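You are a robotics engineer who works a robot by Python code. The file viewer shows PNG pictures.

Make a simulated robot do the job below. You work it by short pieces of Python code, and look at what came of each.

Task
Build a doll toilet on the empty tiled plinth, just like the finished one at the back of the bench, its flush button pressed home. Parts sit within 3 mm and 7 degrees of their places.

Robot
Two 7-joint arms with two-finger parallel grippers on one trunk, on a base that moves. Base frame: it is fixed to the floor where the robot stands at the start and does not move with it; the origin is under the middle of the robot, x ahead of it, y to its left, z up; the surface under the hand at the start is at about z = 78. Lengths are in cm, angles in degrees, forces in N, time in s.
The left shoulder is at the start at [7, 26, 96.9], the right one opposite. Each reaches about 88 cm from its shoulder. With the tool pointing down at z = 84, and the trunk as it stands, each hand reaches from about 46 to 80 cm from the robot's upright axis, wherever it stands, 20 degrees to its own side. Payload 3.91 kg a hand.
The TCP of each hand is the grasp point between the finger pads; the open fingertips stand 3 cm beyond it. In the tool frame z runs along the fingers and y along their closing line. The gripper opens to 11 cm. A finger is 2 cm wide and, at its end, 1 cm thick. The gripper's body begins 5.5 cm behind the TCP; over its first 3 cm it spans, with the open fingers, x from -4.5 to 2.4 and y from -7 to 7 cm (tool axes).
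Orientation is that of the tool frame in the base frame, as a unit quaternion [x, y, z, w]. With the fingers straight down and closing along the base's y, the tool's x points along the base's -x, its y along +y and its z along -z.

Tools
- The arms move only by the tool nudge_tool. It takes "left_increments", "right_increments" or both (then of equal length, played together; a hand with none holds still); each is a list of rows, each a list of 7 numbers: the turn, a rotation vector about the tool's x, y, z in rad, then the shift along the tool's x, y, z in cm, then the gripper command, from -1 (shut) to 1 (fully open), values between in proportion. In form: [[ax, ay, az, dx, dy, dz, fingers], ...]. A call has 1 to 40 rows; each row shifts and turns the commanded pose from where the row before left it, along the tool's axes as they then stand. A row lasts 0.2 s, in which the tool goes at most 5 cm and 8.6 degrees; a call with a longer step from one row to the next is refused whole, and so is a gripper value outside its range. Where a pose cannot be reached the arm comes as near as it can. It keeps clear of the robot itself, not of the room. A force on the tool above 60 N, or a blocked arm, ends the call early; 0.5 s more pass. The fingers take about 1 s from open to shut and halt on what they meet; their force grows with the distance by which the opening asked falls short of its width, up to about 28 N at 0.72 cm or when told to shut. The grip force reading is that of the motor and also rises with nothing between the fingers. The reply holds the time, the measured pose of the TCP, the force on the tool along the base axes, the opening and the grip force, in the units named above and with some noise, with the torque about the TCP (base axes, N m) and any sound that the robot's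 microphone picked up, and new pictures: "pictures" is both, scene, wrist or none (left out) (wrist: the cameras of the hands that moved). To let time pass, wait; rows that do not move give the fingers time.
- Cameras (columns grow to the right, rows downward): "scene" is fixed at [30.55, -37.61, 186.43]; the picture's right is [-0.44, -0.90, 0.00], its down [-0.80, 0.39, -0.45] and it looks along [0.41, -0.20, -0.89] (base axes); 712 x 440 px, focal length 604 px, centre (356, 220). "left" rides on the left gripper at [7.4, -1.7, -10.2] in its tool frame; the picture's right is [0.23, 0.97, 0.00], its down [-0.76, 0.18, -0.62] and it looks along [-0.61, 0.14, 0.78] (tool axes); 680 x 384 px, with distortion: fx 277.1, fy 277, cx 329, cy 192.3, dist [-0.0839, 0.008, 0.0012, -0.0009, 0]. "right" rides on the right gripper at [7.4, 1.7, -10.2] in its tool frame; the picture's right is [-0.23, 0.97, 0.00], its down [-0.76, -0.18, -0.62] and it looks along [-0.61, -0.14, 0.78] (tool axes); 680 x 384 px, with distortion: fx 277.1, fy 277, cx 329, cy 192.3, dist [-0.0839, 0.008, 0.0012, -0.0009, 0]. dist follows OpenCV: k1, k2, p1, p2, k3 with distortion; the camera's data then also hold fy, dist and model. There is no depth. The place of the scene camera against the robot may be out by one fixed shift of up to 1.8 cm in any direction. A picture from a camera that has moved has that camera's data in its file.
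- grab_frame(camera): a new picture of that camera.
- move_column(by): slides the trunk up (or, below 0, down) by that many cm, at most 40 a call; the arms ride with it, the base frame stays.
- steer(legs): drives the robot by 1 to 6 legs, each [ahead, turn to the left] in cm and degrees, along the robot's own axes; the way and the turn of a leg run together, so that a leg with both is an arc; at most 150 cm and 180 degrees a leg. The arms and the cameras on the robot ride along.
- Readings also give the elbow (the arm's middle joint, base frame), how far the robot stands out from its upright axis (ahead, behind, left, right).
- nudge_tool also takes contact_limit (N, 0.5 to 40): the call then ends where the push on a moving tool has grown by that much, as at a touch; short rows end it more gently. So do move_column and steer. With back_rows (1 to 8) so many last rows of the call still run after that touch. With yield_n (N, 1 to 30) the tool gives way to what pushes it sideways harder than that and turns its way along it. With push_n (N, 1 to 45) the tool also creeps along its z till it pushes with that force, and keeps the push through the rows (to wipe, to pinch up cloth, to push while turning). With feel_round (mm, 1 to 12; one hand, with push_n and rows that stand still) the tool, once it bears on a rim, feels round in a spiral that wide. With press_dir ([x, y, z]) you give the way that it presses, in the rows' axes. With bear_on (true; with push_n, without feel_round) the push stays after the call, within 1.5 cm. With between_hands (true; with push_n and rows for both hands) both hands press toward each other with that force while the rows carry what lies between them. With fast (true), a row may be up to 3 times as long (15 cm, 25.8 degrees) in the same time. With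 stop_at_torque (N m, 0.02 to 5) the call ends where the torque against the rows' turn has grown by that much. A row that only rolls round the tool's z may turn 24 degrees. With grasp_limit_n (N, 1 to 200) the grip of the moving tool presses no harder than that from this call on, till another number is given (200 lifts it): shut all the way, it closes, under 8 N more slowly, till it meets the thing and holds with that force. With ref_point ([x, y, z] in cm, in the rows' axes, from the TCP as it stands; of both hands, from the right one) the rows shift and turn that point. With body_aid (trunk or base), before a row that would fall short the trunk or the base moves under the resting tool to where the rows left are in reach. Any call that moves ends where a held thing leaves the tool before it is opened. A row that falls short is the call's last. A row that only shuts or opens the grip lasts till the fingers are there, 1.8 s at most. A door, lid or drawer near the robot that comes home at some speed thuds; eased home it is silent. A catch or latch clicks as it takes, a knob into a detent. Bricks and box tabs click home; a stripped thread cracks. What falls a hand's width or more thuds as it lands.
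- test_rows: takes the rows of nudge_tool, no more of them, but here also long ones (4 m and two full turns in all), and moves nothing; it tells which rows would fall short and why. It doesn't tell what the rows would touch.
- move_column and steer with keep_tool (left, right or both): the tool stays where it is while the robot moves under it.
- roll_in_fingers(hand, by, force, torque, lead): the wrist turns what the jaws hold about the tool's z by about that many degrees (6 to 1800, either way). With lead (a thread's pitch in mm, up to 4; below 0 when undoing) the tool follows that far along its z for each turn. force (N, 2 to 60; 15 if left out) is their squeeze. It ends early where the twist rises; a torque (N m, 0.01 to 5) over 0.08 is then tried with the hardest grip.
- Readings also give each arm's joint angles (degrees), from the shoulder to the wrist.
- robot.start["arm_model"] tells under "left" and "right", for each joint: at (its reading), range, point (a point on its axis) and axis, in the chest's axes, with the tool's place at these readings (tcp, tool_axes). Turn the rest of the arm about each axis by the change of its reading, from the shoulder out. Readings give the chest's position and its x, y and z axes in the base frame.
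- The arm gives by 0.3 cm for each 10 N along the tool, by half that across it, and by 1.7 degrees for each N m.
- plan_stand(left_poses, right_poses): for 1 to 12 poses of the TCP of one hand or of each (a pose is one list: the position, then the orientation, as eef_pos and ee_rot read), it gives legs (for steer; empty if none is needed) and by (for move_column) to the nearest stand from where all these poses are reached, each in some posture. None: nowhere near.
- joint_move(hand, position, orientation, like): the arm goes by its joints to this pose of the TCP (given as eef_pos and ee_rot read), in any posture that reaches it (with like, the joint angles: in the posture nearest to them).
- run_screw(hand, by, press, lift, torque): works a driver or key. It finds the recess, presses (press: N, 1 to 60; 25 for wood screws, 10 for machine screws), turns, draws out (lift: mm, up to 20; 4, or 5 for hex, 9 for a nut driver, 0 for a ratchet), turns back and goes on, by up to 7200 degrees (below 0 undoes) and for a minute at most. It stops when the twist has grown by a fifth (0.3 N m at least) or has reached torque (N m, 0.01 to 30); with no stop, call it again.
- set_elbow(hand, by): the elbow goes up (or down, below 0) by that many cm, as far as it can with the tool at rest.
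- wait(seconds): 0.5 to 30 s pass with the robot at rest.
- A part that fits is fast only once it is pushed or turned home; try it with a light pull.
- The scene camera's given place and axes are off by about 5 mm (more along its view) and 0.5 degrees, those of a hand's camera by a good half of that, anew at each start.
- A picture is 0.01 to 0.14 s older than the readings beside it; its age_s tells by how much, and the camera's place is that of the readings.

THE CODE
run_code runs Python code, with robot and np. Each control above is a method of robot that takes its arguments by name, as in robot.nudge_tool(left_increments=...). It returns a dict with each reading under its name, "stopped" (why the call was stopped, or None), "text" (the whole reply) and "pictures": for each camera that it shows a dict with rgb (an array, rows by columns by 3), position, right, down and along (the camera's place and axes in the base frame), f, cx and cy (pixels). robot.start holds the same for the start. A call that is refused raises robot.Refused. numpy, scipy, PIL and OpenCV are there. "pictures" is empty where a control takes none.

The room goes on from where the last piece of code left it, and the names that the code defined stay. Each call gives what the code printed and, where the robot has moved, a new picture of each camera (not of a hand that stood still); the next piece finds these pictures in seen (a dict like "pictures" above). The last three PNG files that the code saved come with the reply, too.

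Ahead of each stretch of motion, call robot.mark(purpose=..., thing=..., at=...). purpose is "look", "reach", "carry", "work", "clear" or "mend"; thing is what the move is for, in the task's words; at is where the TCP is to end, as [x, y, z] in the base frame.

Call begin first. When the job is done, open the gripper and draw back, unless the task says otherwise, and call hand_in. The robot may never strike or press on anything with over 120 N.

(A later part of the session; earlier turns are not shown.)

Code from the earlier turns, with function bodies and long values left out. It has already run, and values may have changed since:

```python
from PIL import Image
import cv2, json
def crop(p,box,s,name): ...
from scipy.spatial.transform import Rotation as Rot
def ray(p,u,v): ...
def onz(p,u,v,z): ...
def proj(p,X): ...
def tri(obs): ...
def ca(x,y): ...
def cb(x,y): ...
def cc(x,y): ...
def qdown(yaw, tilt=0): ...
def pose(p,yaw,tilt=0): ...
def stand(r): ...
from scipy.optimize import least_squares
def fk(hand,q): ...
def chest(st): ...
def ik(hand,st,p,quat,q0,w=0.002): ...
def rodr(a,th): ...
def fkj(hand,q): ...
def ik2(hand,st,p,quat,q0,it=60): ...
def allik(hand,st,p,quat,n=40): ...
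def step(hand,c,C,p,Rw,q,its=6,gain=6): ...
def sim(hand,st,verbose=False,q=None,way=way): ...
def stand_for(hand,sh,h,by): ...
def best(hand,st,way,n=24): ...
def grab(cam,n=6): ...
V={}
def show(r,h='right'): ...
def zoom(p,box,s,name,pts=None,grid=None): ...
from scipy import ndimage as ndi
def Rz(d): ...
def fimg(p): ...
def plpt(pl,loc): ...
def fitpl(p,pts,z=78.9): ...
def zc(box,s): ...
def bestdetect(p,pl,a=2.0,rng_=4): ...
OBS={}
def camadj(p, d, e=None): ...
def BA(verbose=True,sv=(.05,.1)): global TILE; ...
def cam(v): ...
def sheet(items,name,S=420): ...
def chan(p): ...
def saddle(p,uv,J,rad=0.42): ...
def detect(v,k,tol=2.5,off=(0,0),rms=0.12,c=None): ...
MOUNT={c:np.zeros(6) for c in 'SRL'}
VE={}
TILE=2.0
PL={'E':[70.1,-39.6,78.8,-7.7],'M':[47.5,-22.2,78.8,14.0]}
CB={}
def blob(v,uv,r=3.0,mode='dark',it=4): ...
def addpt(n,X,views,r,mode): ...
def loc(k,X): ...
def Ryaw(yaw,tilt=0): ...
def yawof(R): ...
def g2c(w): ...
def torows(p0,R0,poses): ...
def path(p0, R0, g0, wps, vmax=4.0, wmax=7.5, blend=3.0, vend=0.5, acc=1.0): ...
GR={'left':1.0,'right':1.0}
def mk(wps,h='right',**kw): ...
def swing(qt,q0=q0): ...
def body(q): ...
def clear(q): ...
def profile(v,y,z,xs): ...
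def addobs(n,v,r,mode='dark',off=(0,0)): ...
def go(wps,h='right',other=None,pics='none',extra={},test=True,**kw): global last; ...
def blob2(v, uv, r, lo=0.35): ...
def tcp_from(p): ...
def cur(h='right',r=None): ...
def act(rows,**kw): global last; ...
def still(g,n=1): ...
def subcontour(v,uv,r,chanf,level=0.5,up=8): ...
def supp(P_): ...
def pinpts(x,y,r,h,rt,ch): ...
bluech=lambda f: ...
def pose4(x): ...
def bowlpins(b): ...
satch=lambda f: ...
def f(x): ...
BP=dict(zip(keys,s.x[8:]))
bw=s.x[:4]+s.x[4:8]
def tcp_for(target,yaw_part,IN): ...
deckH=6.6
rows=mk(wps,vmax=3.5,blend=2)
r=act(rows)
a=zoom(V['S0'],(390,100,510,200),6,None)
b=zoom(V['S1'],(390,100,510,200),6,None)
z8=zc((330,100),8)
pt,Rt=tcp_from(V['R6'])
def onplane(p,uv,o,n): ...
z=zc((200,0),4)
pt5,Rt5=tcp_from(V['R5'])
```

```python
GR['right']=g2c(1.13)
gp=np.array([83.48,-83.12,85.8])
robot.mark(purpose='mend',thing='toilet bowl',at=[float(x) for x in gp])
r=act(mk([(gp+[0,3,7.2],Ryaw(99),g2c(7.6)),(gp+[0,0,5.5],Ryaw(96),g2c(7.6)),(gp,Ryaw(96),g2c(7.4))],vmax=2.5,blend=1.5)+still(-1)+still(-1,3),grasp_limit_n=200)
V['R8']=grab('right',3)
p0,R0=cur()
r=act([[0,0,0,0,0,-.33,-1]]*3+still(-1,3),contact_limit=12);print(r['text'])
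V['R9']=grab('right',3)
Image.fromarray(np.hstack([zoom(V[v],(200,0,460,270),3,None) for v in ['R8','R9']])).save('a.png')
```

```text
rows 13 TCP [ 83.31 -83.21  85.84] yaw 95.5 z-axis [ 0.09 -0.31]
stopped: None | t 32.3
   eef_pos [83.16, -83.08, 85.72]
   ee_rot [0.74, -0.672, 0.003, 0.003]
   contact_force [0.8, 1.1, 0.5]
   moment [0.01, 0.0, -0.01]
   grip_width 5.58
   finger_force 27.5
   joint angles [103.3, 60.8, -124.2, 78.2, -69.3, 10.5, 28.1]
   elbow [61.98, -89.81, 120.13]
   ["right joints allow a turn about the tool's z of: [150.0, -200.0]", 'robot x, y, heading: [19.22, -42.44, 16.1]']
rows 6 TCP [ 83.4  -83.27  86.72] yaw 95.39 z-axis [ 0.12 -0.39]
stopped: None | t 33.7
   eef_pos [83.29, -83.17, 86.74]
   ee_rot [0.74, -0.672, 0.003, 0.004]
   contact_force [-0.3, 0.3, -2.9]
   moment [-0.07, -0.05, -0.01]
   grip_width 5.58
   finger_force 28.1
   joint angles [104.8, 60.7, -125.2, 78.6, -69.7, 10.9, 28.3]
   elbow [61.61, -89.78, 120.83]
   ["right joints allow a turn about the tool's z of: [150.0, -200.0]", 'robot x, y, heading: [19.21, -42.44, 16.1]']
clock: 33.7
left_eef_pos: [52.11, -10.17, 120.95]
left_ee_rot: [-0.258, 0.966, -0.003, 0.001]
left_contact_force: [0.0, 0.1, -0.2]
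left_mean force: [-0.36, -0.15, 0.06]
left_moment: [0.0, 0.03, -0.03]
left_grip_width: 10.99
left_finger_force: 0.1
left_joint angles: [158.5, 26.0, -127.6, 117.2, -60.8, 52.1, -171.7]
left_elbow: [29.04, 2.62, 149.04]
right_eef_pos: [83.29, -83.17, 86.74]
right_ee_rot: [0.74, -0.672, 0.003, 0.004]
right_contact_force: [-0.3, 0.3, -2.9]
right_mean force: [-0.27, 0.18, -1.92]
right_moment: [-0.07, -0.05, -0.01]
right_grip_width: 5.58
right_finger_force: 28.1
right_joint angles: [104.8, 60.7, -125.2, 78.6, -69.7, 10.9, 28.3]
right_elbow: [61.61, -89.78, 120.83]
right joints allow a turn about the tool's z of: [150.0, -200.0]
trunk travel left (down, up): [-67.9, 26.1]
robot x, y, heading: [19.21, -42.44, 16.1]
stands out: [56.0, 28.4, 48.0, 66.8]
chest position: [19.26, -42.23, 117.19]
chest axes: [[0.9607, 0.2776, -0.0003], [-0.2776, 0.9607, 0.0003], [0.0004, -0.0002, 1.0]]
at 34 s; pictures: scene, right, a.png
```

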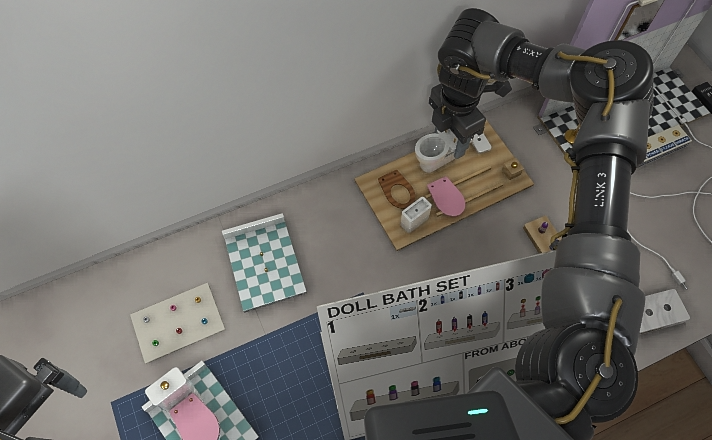

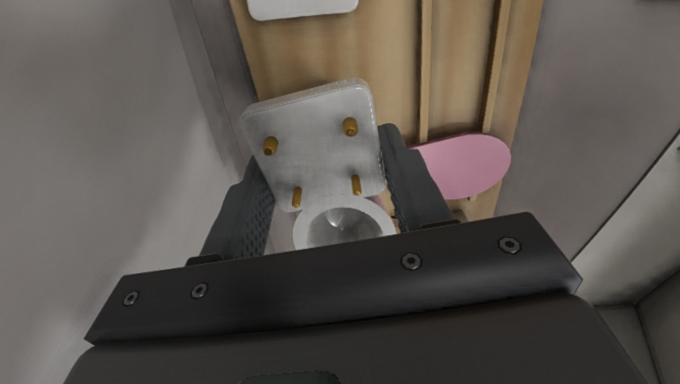

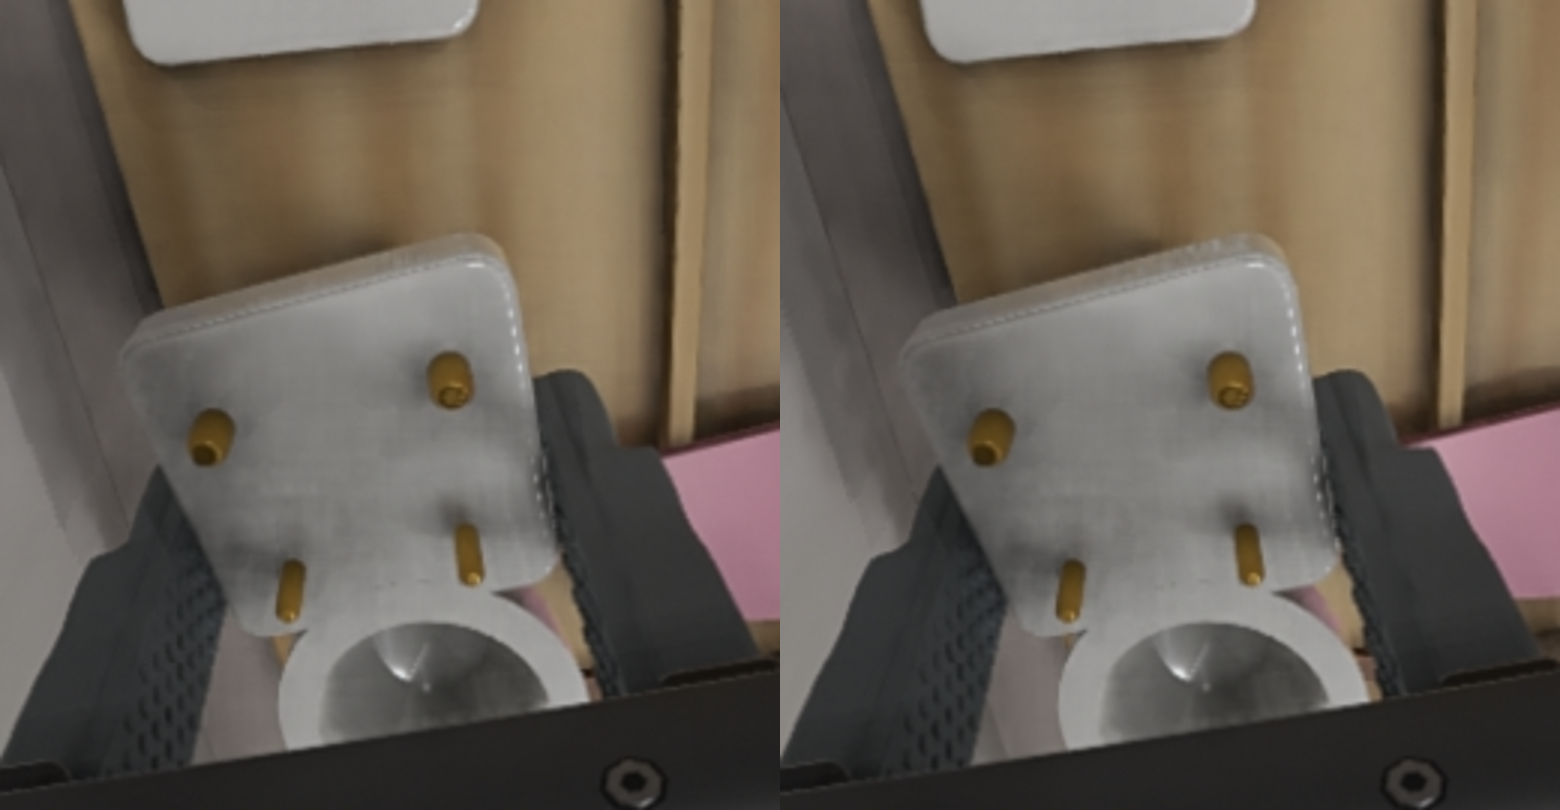

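```python
BP.update(hs=1.4,cs=1.7)
def fitbowl(v,x0,c=None,Rbase=None,which=('hA','hB','cA','cB'),r_=14):
    c=c or cam(v);pins=bowlpins(BP);Rb0=np.eye(3) if Rbase is None else Rbase
    Rb,tb=pose4(x0);su={n:subcontour(v,proj(c,(pins[n].mean(0)*[1,1,.8])@(Rb0@Rb).T+tb)[0],r_,satch,.42) for n in which}
    def f(x):
        Rb,tb=pose4(x);return np.concatenate([supp(proj(c,pins[n]@(Rb0@Rb).T+tb))-supp(su[n]) for n in which])/.2
    s=least_squares(f,x0,loss='soft_l1');return s.x,np.sqrt(np.mean(s.fun**2))*.2
b8,e=fitbowl('R8',[83.35,-83.25,85.45,-84.6]);print(b8,e)
pt,Rt=tcp_from(V['R8']);INB=(Rt.inv().apply(b8[:3]-pt),Rt.inv()*Rot.from_euler('z',b8[3],degrees=True));print(INB[0])
def tcp_for(target,yaw_part,IN):
    R=Rot.from_euler('z',yaw_part,degrees=True)*IN[1].inv();return np.array(target)-R.apply(IN[0]),R
tg=plpt(PL['E'],[10.0,0,deckH])[0];pT,RT=tcp_for(tg,PL['E'][3],INB);print(pT,yawof(RT))
p0,R0=cur()
robot.mark(purpose='carry',thing='toilet bowl',at=[float(x) for x in pT])
wps=[(p0+[0,0,2.5],R0,-1),(p0+[-1,4,6.5],Ryaw(104),-1),(pT+[0.3,-5,7],Ryaw(166),-1),(pT+[0,0,4.5],RT,-1),(pT+[0,0,1.9],RT,-1)]
r=act(mk(wps,vmax=3.0,blend=2,acc=.7)+still(-1,1))
V['R10']=grab('right',5);zoom(V['R10'],(130,0,540,290),3,'a.png',grid=20)
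```

```text
[ 83.28 -83.18  85.48 -83.28] 0.19951748709153638
[-0.03  0.03  0.36]
[ 79.6  -40.78  86.24] 171.03625639289274
rows 21 TCP [ 79.4  -40.75  88.19] yaw 171.61 z-axis [0.04 0.4 ]
stopped: None | t 38.4
   eef_pos [79.18, -40.76, 88.22]
   ee_rot [0.997, -0.073, 0.0, -0.003]
   contact_force [0.4, 0.3, -2.2]
   moment [0.05, -0.05, -0.01]
   grip_width 5.58
   finger_force 27.6
   joint angles [102.0, 14.3, -118.4, 83.9, -65.6, 14.1, 4.3]
   elbow [70.54, -61.64, 123.31]
   ["right joints allow a turn about the tool's z of: [170.0, -190.0]", 'robot x, y, heading: [19.21, -42.44, 16.1]']
at 38 s; pictures: scene, right, a.png
```

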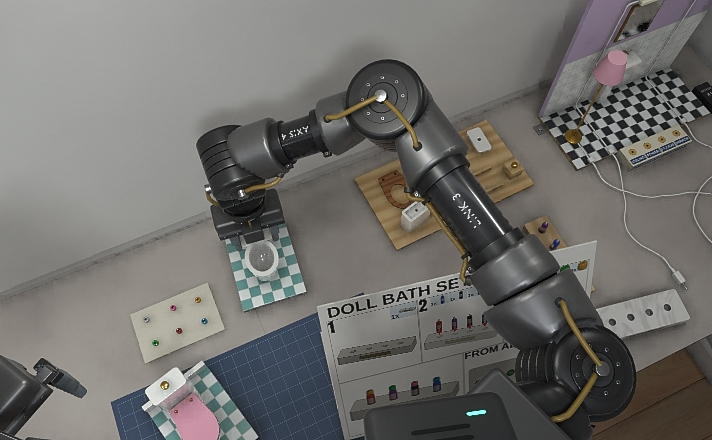

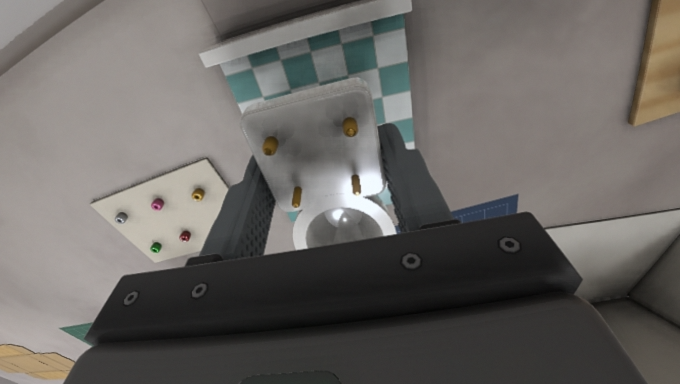

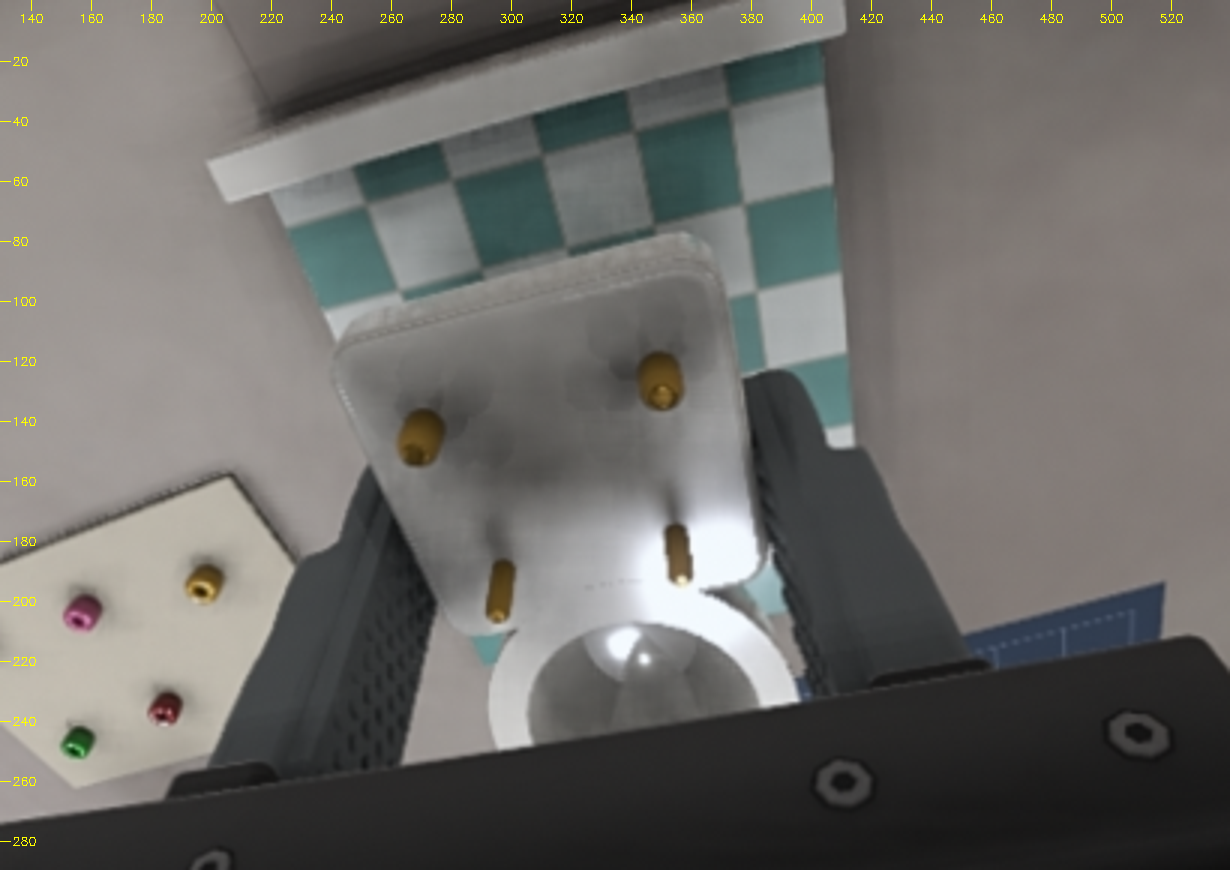

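```python
def fitplinth(v,show_=True,n=4):
    o=max((detect(v,'E',off=(du,dv),tol=3,rms=.16) for du in range(-n,n+1,2) for dv in range(-n,n+1,2)),key=len)
    c=cam(v)
    while True:
        L=np.array([[i*2.,j*2.,0] for i,j in o]);U=np.array(list(o.values()))
        s=least_squares(lambda x:np.r_[(proj(c,plpt(x,L))-U).ravel()/.2,(x-PL['E'])/[.3,.3,.15,.5]],PL['E'],loss='soft_l1')
        e=np.linalg.norm(proj(c,plpt(s.x,L))-U,axis=1)
        if e.max()<.7 or len(o)<5:break
        o.pop(list(o)[e.argmax()])
    if show_:print('plinth',v,s.x.round(3).tolist(),'n',len(o),list(o),'rms',np.sqrt((e**2).mean()).round(2))
    return s.x,o
pl10,o10=fitplinth('R10')
pt,Rt=tcp_from(V['R10']);Rb=Rt*INB[1];print('bowl tilt by hand',np.degrees(Rb.as_matrix()[:2,2]),'yaw',Rb.as_euler('zyx',degrees=True))
b10,e=fitbowl('R10',np.r_[pt+Rt.apply(INB[0]),-7.2],which=('hA','cA','cB'));print(b10,e)
b10b,e=fitbowl('R10',np.r_[pt+Rt.apply(INB[0]),-7.2]);print(b10b,e,'by hand',pt+Rt.apply(INB[0]))
print('in plinth frame',(b10[:3]-pl10[:3])@Rz(pl10[3]),b10[3]-pl10[3],(pt+Rt.apply(INB[0])-pl10[:3])@Rz(pl10[3]))
def fitbowl6(v,x0,which=('hA','hB','cA','cB')):
    c=cam(v);pins=bowlpins(BP);Rb,tb=pose4(x0);su={n:subcontour(v,proj(c,(pins[n].mean(0)*[1,1,.8])@Rb.T+tb)[0],14,satch,.42) for n in which}
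    def f(x):
        Rb=Rot.from_euler('ZYX',x[3:],degrees=True).as_matrix();return np.concatenate([supp(proj(c,pins[n]@Rb.T+x[:3]))-supp(su[n]) for n in which])/.2
    s=least_squares(f,np.r_[x0,0,0],loss='soft_l1');return s.x,np.sqrt(np.mean(s.fun**2))*.2
print(fitbowl6('R5',[83.5,-83.24,85.35,-83.9]),fitbowl6('R6',bw),fitbowl6('R8',b8),fitbowl6('R10',b10),sep='\n')
```

```text
plinth R10 [69.76, -39.463, 79.392, -7.612] n 7 [(5, -2), (6, -2), (7, -2), (7, -1), (7, 0), (7, 1), (7, 2)] rms 0.05
bowl tilt by hand [ 0.29 -0.38] yaw [-7.16  0.29  0.38]
[ 79.37 -40.78  87.83  -7.06] 0.17809659879136708
[ 79.37 -40.77  87.82  -7.07] 0.32239126339346025 by hand [ 79.37 -40.77  87.84]
in plinth frame [ 9.7  -0.03  8.44] 0.5509658853965327 [ 9.7  -0.02  8.44]
(array([ 83.53, -83.22,  85.34, -84.05,   0.96,   0.75]), 0.10159186241206829)
(array([ 83.49, -83.22,  85.46, -84.12,  -0.29,   0.22]), 0.13477864867545727)
(array([ 83.28, -83.19,  85.48, -83.38,  -0.45,   0.26]), 0.16815081820738384)
(array([ 79.35, -40.75,  87.8 ,  -7.3 ,   0.37,   0.73]), 0.2652147933384047)
at 38 s; pictures: none, as the robot has not moved
```

```python
def rel(steps,g):
    # steps: cumulative (shift in base axes, yaw change[, rotvec deg]) from the present pose
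    p0,R0=cur();return torows(p0,R0,[(p0+np.array(s[0],float),Rot.from_rotvec(np.radians(s[2] if len(s)>2 else [0,0,0]))*Rot.from_euler('z',s[1],degrees=True)*R0,g) for s in steps])
def meanF(r): return r.get('right_mean force')
d=Rz(pl10[3])@[.30,.03,0]
steps=[(d*.7+[0,0,-.3],-.3),(d+[0,0,-.6],-.45)]+[(d+[0,0,-z_],-.45) for z_ in np.arange(.85,2.4,.25)]
robot.mark(purpose='carry',thing='toilet bowl',at=[79.7,-40.76,86.35])
r=act(rel(steps,-1),contact_limit=8)
V['R11']=grab('right',5)
pl11,_=fitplinth('R11');pt,Rt=tcp_from(V['R11']);b11,e=fitbowl('R11',np.r_[pt+Rt.apply(INB[0]),-7.5],which=('hA','cA','cB'))
print('in plinth frame',(b11[:3]-pl11[:3])@Rz(pl11[3]),b11[3]-pl11[3],e,'in tool',Rt.inv().apply(b11[:3]-pt))
```

```text
rows 9 TCP [ 79.74 -40.77  86.45] yaw 171.02 z-axis [0.09 0.27]
stopped: stopped in row 9 (right hand): the force on the tool changed by as much as was asked; the commanded pose now lies on the row's line, as far along as the tool got | t 41.0
   eef_pos [79.77, -40.78, 86.38]
   ee_rot [0.997, -0.077, 0.002, -0.002]
   contact_force [-0.5, -0.5, 0.4]
   moment [-0.08, -0.05, -0.02]
   grip_width 5.58
   finger_force 28.2
   joint angles [99.9, 13.9, -118.9, 82.0, -64.7, 12.9, 3.7]
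   elbow [70.79, -60.95, 121.86]
   ["right joints allow a turn about the tool's z of: [170.0, -190.0]", 'robot x, y, heading: [19.21, -42.44, 16.1]', "stopped in row 9 (right hand): the force on the tool changed by as much as was asked; the commanded pose now lies on the row's line, as far along as the tool got"]
plinth R11 [69.769, -39.408, 79.441, -7.72] n 7 [(5, -2), (6, -2), (7, -2), (7, -1), (7, 0), (7, 1), (7, 2)] rms 0.09
in plinth frame [10.03 -0.04  6.64] 0.002673205749203156 0.17747372802523098 in tool [-0.04  0.03  0.37]
at 41 s; pictures: scene, right
```

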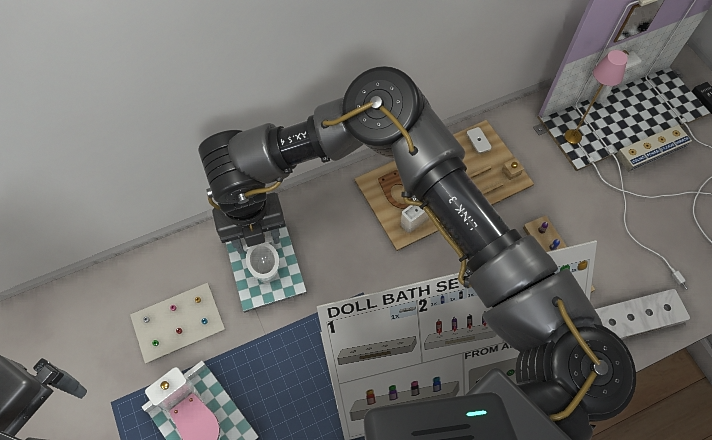

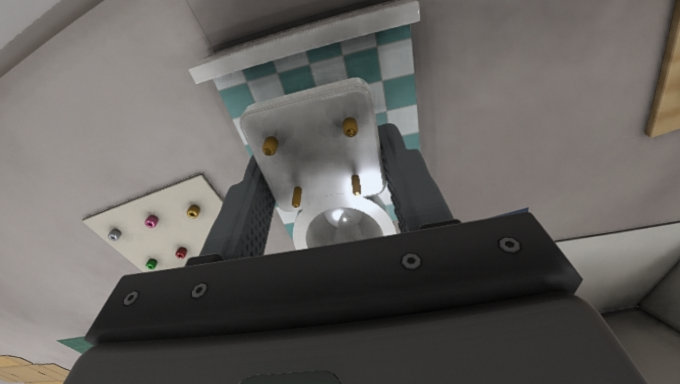

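```python
robot.mark(purpose='work',thing='toilet bowl',at=[79.74,-40.77,86.4])
r=act(still(-1,4),push_n=15);print(meanF(r))
V['R12']=grab('right',5)
pl12,_=fitplinth('R12');pt,Rt=tcp_from(V['R12']);b12,e=fitbowl('R12',np.r_[pt+Rt.apply(INB[0]),-7.5],which=('hA','cA','cB'))
print('in plinth frame',(b12[:3]-pl12[:3])@Rz(pl12[3]),b12[3]-pl12[3],e,'in tool',Rt.inv().apply(b12[:3]-pt))
V['L5']=grab('left',6);zoom(V['L5'],(40,0,170,100),8,'a.png',grid=10)
```

```text
rows 4 TCP [ 79.74 -40.75  86.44] yaw 171.0 z-axis [0.11 0.15]
stopped: None | t 42.0
   eef_pos [79.77, -40.76, 86.37]
   ee_rot [0.997, -0.077, 0.002, -0.001]
   contact_force [0.3, -1.2, 13.1]
   moment [-0.18, 0.14, 0.03]
   grip_width 5.58
   finger_force 28.0
   joint angles [99.8, 13.7, -119.0, 81.5, -64.8, 13.1, 3.4]
   elbow [70.64, -60.88, 121.83]
   ["right joints allow a turn about the tool's z of: [170.0, -190.0]", 'robot x, y, heading: [19.21, -42.44, 16.1]']
[-0.32, -0.66, 8.69]
plinth R12 [69.766, -39.402, 79.437, -7.738] n 7 [(5, -2), (6, -2), (7, -2), (7, -1), (7, 0), (7, 1), (7, 2)] rms 0.08
in plinth frame [10.02 -0.02  6.63] -0.0732251896491416 0.1670453556642871 in tool [-0.04  0.03  0.38]
at 42 s; pictures: scene, a.png
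```

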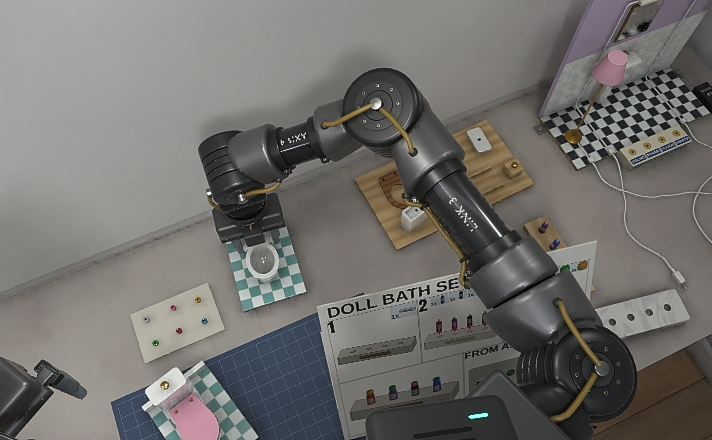

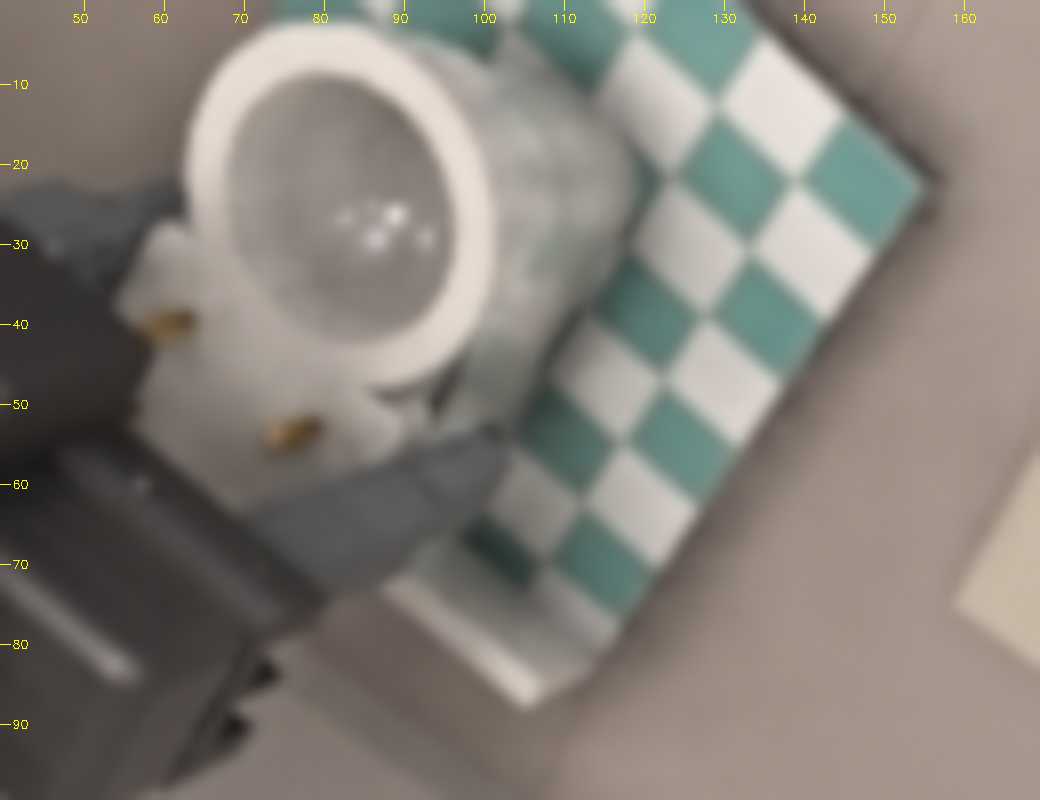

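```python
def edgepts(v,uv,nrm,w,chf,pol):
    key='_c'+chf.__name__
    if key not in V[v]:V[v][key]=ndi.gaussian_filter(chf(fimg(V[v])),.5)
    g=V[v][key];t=np.arange(-w-.5,w+.51,.125);Pq=uv[:,None,:]+nrm[:,None,:]*t[None,:,None]
    s=ndi.map_coordinates(g,[Pq[...,1],Pq[...,0]],order=3,mode='nearest');d=(s[:,8:]-s[:,:-8]);tt=t[4:-4]
    d=np.abs(d) if pol==0 else d*pol
    k=d.argmax(1);st=d.max(1);H,W=g.shape
    ok=(k>0)&(k<len(tt)-1)&(uv[:,0]>3)&(uv[:,0]<W-3)&(uv[:,1]>3)&(uv[:,1]<H-3)
    if ok.any():ok&=st>.3*np.percentile(st[ok],70)
    return uv+nrm*tt[k][:,None],ok
def edgefit(views,model,x0,prior,wins=(4,2.5,1.5),mask=None,cams=None,draw=None):
    # model(x,campos)-> list of (points Nx3, outward normals Nx3, use mask, channel, polarity)
    x=np.array(x0,float);x00=x.copy();cs={v:(cams or {}).get(v) or cam(v) for v in views}
    for w in wins:
        Dm={}
        for v in views:
            Dm[v]=[]
            for X,N,use,chf,pol in model(x,cs[v]['position'],v):
                uv=proj(cs[v],X);T=np.cross([0,0,1],N);tt=proj(cs[v],X+.01*T)-uv;n=np.c_[tt[:,1],-tt[:,0]];n/=np.linalg.norm(n,axis=1)[:,None]
                n*=np.sign(((proj(cs[v],X+.01*N)-uv)*n).sum(1))[:,None]
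                m,ok=edgepts(v,uv,n,w,chf,pol);ok&=use
                if mask:ok&=mask(v,uv)
                Dm[v].append((m[ok],n[ok],ok))
        def f(x):
            return np.concatenate([((proj(cs[v],X[ok])-m)*n).sum(1)/.3 for v in views for (X,*_),(m,n,ok) in zip(model(x,cs[v]['position'],v),Dm[v]) if ok.any()]+[(x-x00)/prior])
        s=least_squares(f,x,loss='cauchy',f_scale=1.5);x=s.x
    e=s.fun[:-len(x)]*.3
    if draw:
        ims=[]
        for v in views:
            U=np.vstack([proj(cs[v],X[ok]) for (X,*_),(m,n,ok) in zip(model(x,cs[v]['position'],v),Dm[v]) if ok.any()]);m=(U.max(0)+U.min(0))/2;h=int(np.abs(U-m).max()+8);box=(int(m[0])-h,int(m[1])-h,int(m[0])+h,int(m[1])+h)
            sc=max(2,int(round(330/h)));ims.append(cv2.resize(zoom(V[v],box,sc,None,U),(640,640),interpolation=cv2.INTER_AREA))
        while len(ims)>1 and len(ims)%2:ims.append(ims[0]*0)
        Image.fromarray(ims[0] if len(ims)==1 else np.vstack([np.hstack(ims[i:i+2]) for i in range(0,len(ims),2)])).save(draw)
    return x,len(e),round(float(np.median(np.abs(e))*1.48),2)
def ell(cx,cy,a,b,n=40,t0=0,t1=2*np.pi):
    t=np.linspace(t0,t1,n,endpoint=(t1-t0<6.28));N=np.c_[np.cos(t)/a,np.sin(t)/b,0*t];return np.c_[cx+a*np.cos(t),cy+b*np.sin(t),0*t],N/np.linalg.norm(N,axis=1)[:,None]
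def seg(p,q,n=12,m=.08):
    p=np.r_[p,0.];q=np.r_[q,0.];d=(q-p)/np.linalg.norm(q-p);return p+np.outer(np.linspace(m,1-m,n),q-p),np.tile([d[1],-d[0],0],(n,1))
def seatline(e,a,b,k,w):
    u,v_=(k+e)/a,w/b;t=np.arctan2(v_,u)+np.arccos(1/np.hypot(u,v_));tp=np.array([-e+a*np.cos(t),b*np.sin(t)])
    parts=[seg((k,-w),(k,w),14),seg((k,w),tp,14),ell(-e,0,a,b,40,t,2*np.pi-t),seg(tp*[1,-1],(k,-w),14)]
    return np.vstack([p for p,_ in parts]),np.vstack([n for _,n in parts])
def place(XN,x): Rb,tb=pose4(x);return XN[0]@Rb.T+tb,XN[1]@Rb.T
def facing(X,N,cp): return ((cp-X)*N).sum(1)>0
def pinkch(f): return (f[:,:,0]+f[:,:,2]-2*f[:,:,1])/(f.sum(2)+10)*300
def brownch(f): return (f[:,:,0]-f[:,:,1])/(f[:,:,0]+f[:,:,1]+10)*300
def lum(f): return f.mean(2)
def flatmodel(kind,shape=None):
    def model(x,cp,v):
        e,a,b,k,w,th,hr,ia,ib,ie=x[4:] if shape is None else shape;ch=pinkch if kind=='lid' else brownch
        X,N=place(seatline(e,a,b,k,w),x);fc=facing(X,N,cp);out=[(X,N,~fc,ch,-1),(X-[0,0,th],N,fc,ch,-1)]
        for sy in (1.4,-1.4):
            Xh,Nh=place(ell(0,sy,hr,hr,14),x);out.append((Xh,Nh,np.ones(14,bool) if kind=='lid' else ~facing(Xh,Nh,cp),lum,1))
        if kind=='seat':
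            X,N=place(ell(-ie,0,ia,ib,40),x);fc=facing(X,N,cp);out+=[(X,N,fc,ch,1),(X-[0,0,th],N,~fc,ch,1)]
        return out
    return model
# loose views: let the adjustment take in the new ones
for n in ['lidhL','seathL','seathR','cisth']: print(n,addobs(n,'R7',5.5))
CB[('R10','E')]=o10;CB[('L5','E')]=detect('L5','E');print(len(CB[('L5','E')]))
BA(False,sv=(.08,.1));print(MOUNT['R'],PL,TILE,VE['R7'])
sh0=[4.1,3.5,2.8,.7,2.2,.5,.25,2.4,1.8,4.1];pr=np.r_[1,1,1,10,[.5]*10]
xl=edgefit(['S0','R3','R4','R7'],flatmodel('lid'),np.r_[78.05,-78.57,79.85,1.3,sh0],pr,draw='a.png');print(xl)
xs_=edgefit(['S0','R3','R4','R7'],flatmodel('seat'),np.r_[84.15,-70.57,79.3,5.5,xl[0][4:]],pr,draw='b.png');print(xs_)
```

```text
lidhL [-0.92  2.12]
seathL [-2.34  0.3 ]
seathR [-0.41  1.65]
cisth [-0.66  2.37]
9
[ 0.19 -0.15 -0.09  0.2   0.12  0.18] {'E': array([ 69.69, -39.44,  79.33,  -7.73]), 'M': array([ 47.53, -22.12,  79.35,  14.15])} 2.004473606577101 [ 0.02 -0.08 -0.01  0.04  0.04 -0.05]
(array([ 78.09, -78.49,  79.83,   1.44,   4.17,   3.83,   3.01,   0.93,   2.34,   0.33,   0.23,   2.4 ,   1.8 ,   4.1 ]), 381, 0.19)
(array([ 84.19, -70.53,  79.07,   3.06,   4.28,   3.62,   2.9 ,   0.84,   2.26,   0.25,   0.3 ,   2.39,   1.8 ,   4.48]), 530, 0.32)
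at 42 s; pictures: a.png, b.png
```

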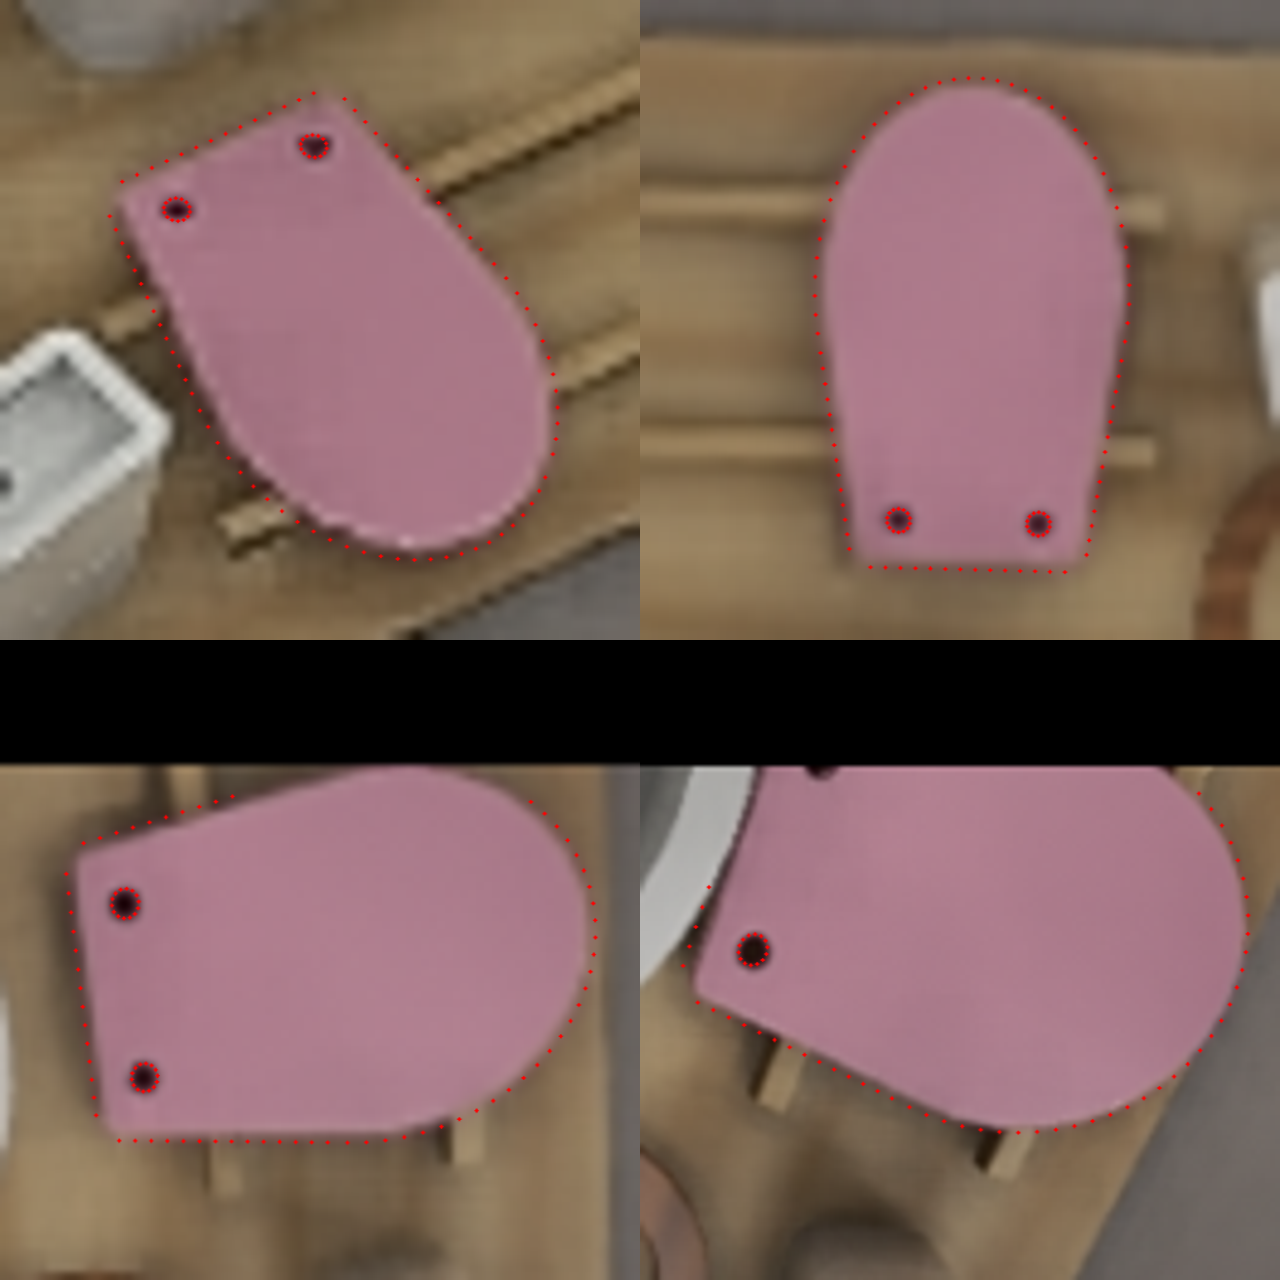

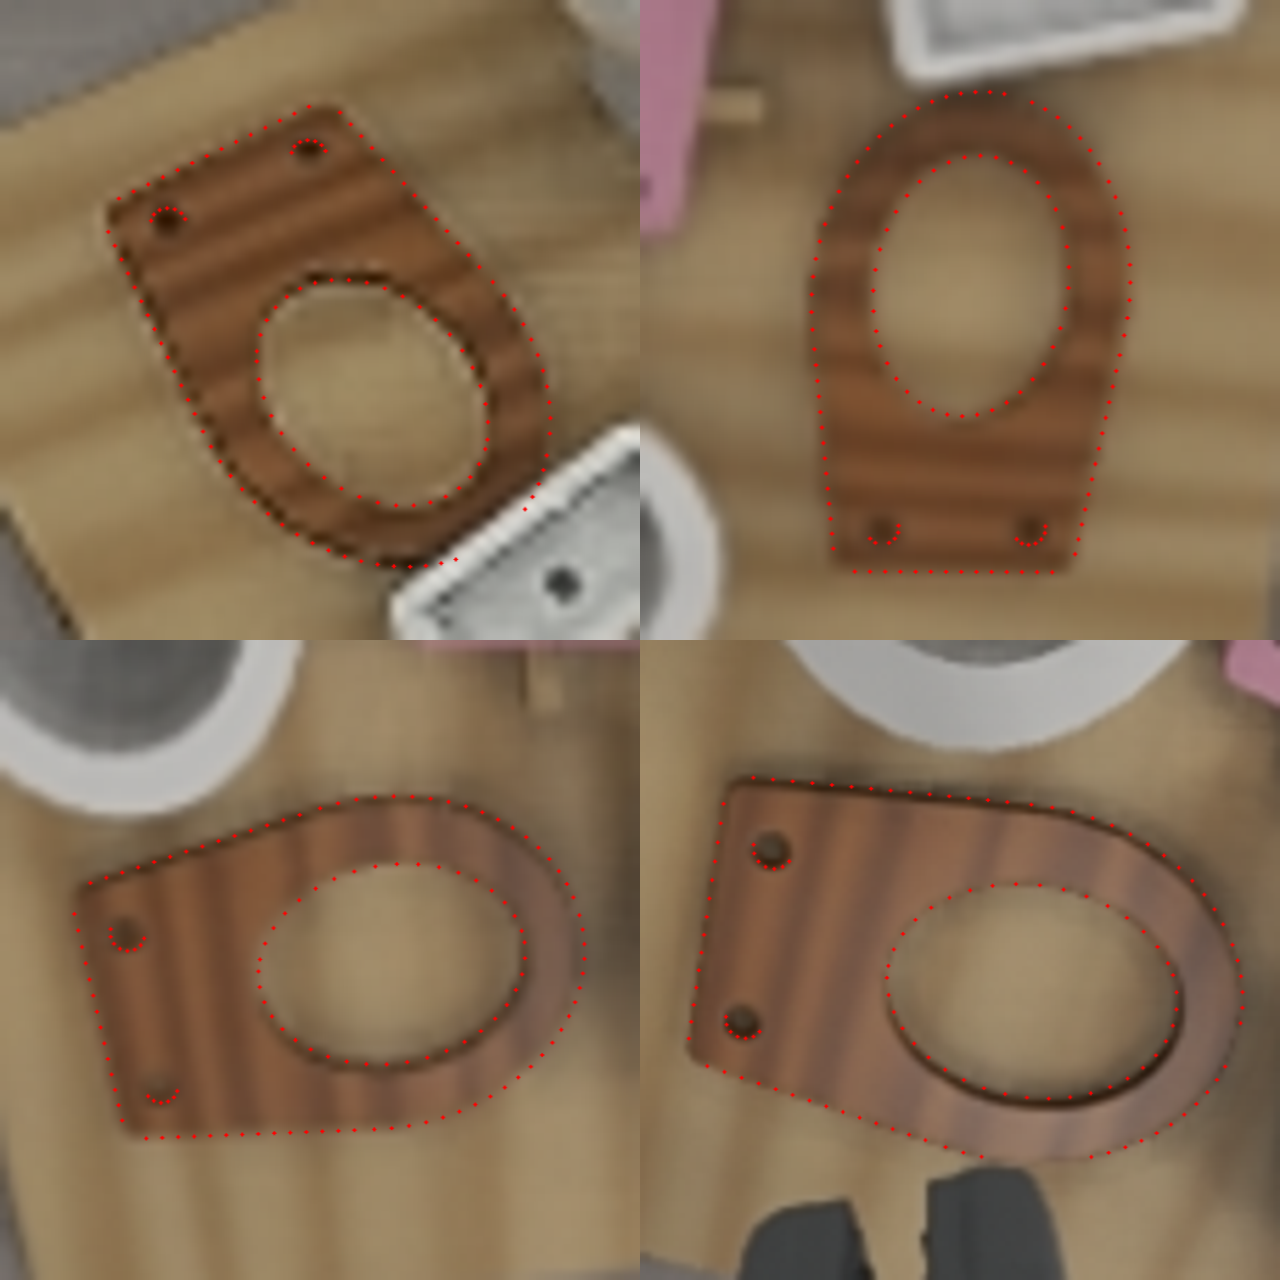

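```python
p0,R0=cur()
robot.mark(purpose='clear',thing='toilet bowl',at=[79.74,-40.75,92])
r=act(still(g2c(7.6)))
V['R13']=grab('right',4)
pl13,_=fitplinth('R13');b13,e=fitbowl('R13',b12,which=('hA','cA','cB'));print('bowl in plinth frame',(b13[:3]-pl13[:3])@Rz(pl13[3]),b13[3]-pl13[3],e)
p0,R0=cur()
robot.mark(purpose='reach',thing='toilet seat',at=[79.9,-70.76,81.8])
r=act(mk([(p0+[0,0,6],R0,g2c(7.6)),([79.9,-64,92],Ryaw(182),g2c(7.6)),([79.9,-70.76,88],Ryaw(183.1),g2c(7.6)),([79.9,-70.76,84.5],Ryaw(183.1),g2c(7.6))],vmax=3.5,blend=1.5)+still(g2c(7.6)))
V['R14']=grab('right',5);zoom(V['R14'],(200,20,480,260),4,'a.png',grid=10)
```

```text
rows 1 TCP [ 79.86 -40.8   86.45] yaw 171.09 z-axis [-0.01  0.35]
stopped: None | t 43.5
   eef_pos [79.79, -40.68, 86.45]
   ee_rot [0.997, -0.078, 0.0, -0.002]
   contact_force [-0.2, 0.1, -0.4]
   moment [0.01, -0.02, 0.02]
   grip_width 7.57
   finger_force 0.1
   joint angles [99.8, 14.0, -118.8, 81.8, -64.8, 13.1, 3.4]
   elbow [70.74, -61.17, 121.82]
   ["right joints allow a turn about the tool's z of: [170.0, -190.0]", 'robot x, y, heading: [19.22, -42.44, 16.1]']
plinth R13 [69.819, -39.467, 79.44, -7.673] n 9 [(1, -2), (2, -2), (5, -2), (6, -2), (7, -2), (7, -1), (7, 0), (7, 1), (7, 2)] rms 0.12
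bowl in plinth frame [10.06 -0.01  6.59] -0.08904452935976881 0.12429127742598332
rows 16 TCP [ 79.65 -70.71  83.9 ] yaw 183.0 z-axis [-0.1   0.05]
stopped: None | t 47.1
   eef_pos [79.51, -70.6, 83.89]
   ee_rot [1.0, 0.027, 0.0, 0.0]
   contact_force [0.3, -0.5, -0.4]
   moment [-0.01, -0.01, 0.03]
   grip_width 7.57
   finger_force 0.0
   joint angles [101.4, 53.7, -123.3, 96.6, -65.4, 4.0, -35.1]
   elbow [65.05, -86.59, 120.04]
   ["right joints allow a turn about the tool's z of: [210.0, -140.0]", 'robot x, y, heading: [19.21, -42.44, 16.1]']
at 47 s; pictures: scene, right, a.png
```

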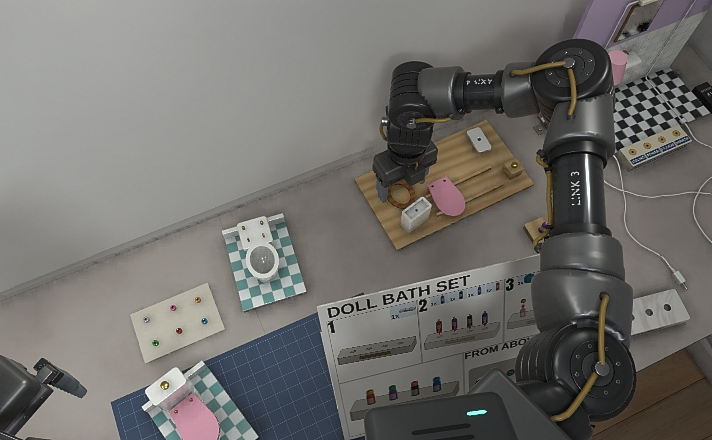

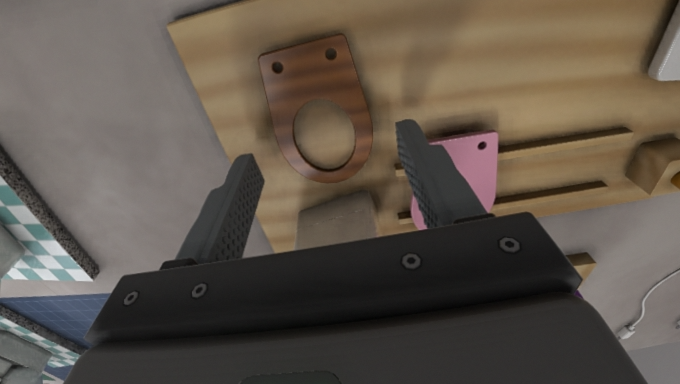

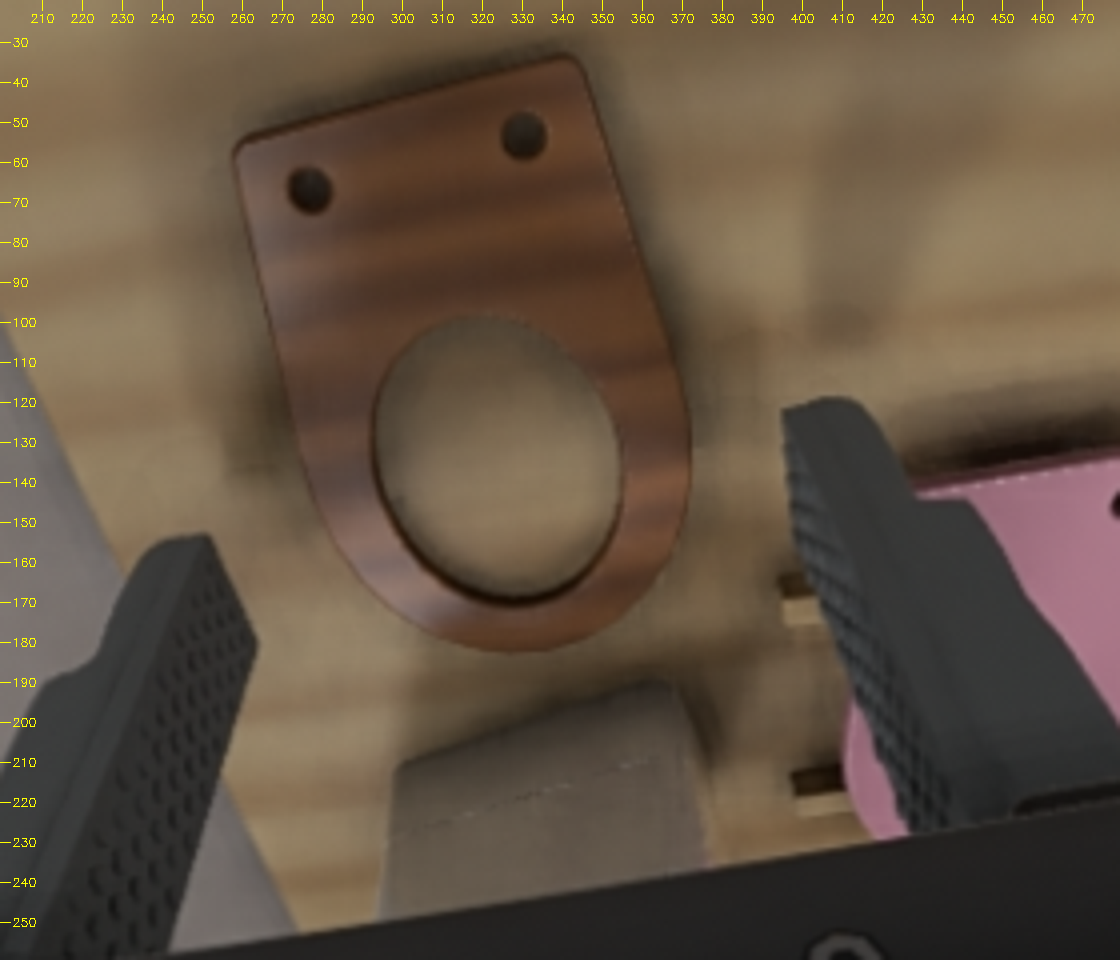

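```python
def fingermask(v,uv):
    u,w=uv.T;return w<262-(u-150)*0.132-4
def seatmodel(shape=None):
    def model(x,cp,v):
        e,a,b,k,w,th,hr,ia,ib,ie=x[4:] if shape is None else shape
        X,N=place(seatline(e,a,b,k,w),x);fc=facing(X,N,cp);out=[(X,N,~fc,brownch,-1),(X-[0,0,th],N,fc,lum,1)]
        for sy in (1.4,-1.4):
            Xh,Nh=place(ell(0,sy,hr,hr,16),x);out.append((Xh,Nh,np.ones(16,bool),redch,1))
        X,N=place(ell(-ie,0,ia,ib,40),x);fc=facing(X,N,cp);vis=((cp-X)*N).sum(1)<-4
        out+=[(X,N,fc,brownch,1),(X-[0,0,th],N,vis,lum,-1),(X,N,vis,redch,1)]
        return out
    return model
def redch(f): return f[:,:,0]
x14=edgefit(['R14'],seatmodel(),xs_[0],np.r_[1,1,.1,5,[.3]*10],wins=(5,3,1.5),draw='a.png');print(x14)
xx=edgefit(['R14','R7'],seatmodel(),x14[0],np.r_[1,1,.5,5,[.3]*10],wins=(2,1.5));print(xx)
pt,Rt=tcp_from(V['R14']);print('seat in tool',Rt.inv().apply(x14[0][:3]-pt),'centre',plpt(x14[0],[-4.3,0,0]))
zoom(V['R14'],(280,130,380,195),12,'b.png',grid=10)
```

```text
(array([ 84.3 , -70.46,  79.24,   2.86,   4.24,   3.57,   2.89,   0.8 ,   2.26,   0.37,   0.29,   2.4 ,   1.81,   4.5 ]), 156, 0.18)
(array([ 84.22, -70.43,  78.89,   2.82,   4.35,   3.64,   2.95,   0.82,   2.31,   0.38,   0.29,   2.46,   1.84,   4.6 ]), 318, 0.28)
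seat in tool [4.66 0.   4.66] centre [[ 80.01 -70.68  79.24]]
at 47 s; pictures: a.png, b.png
```

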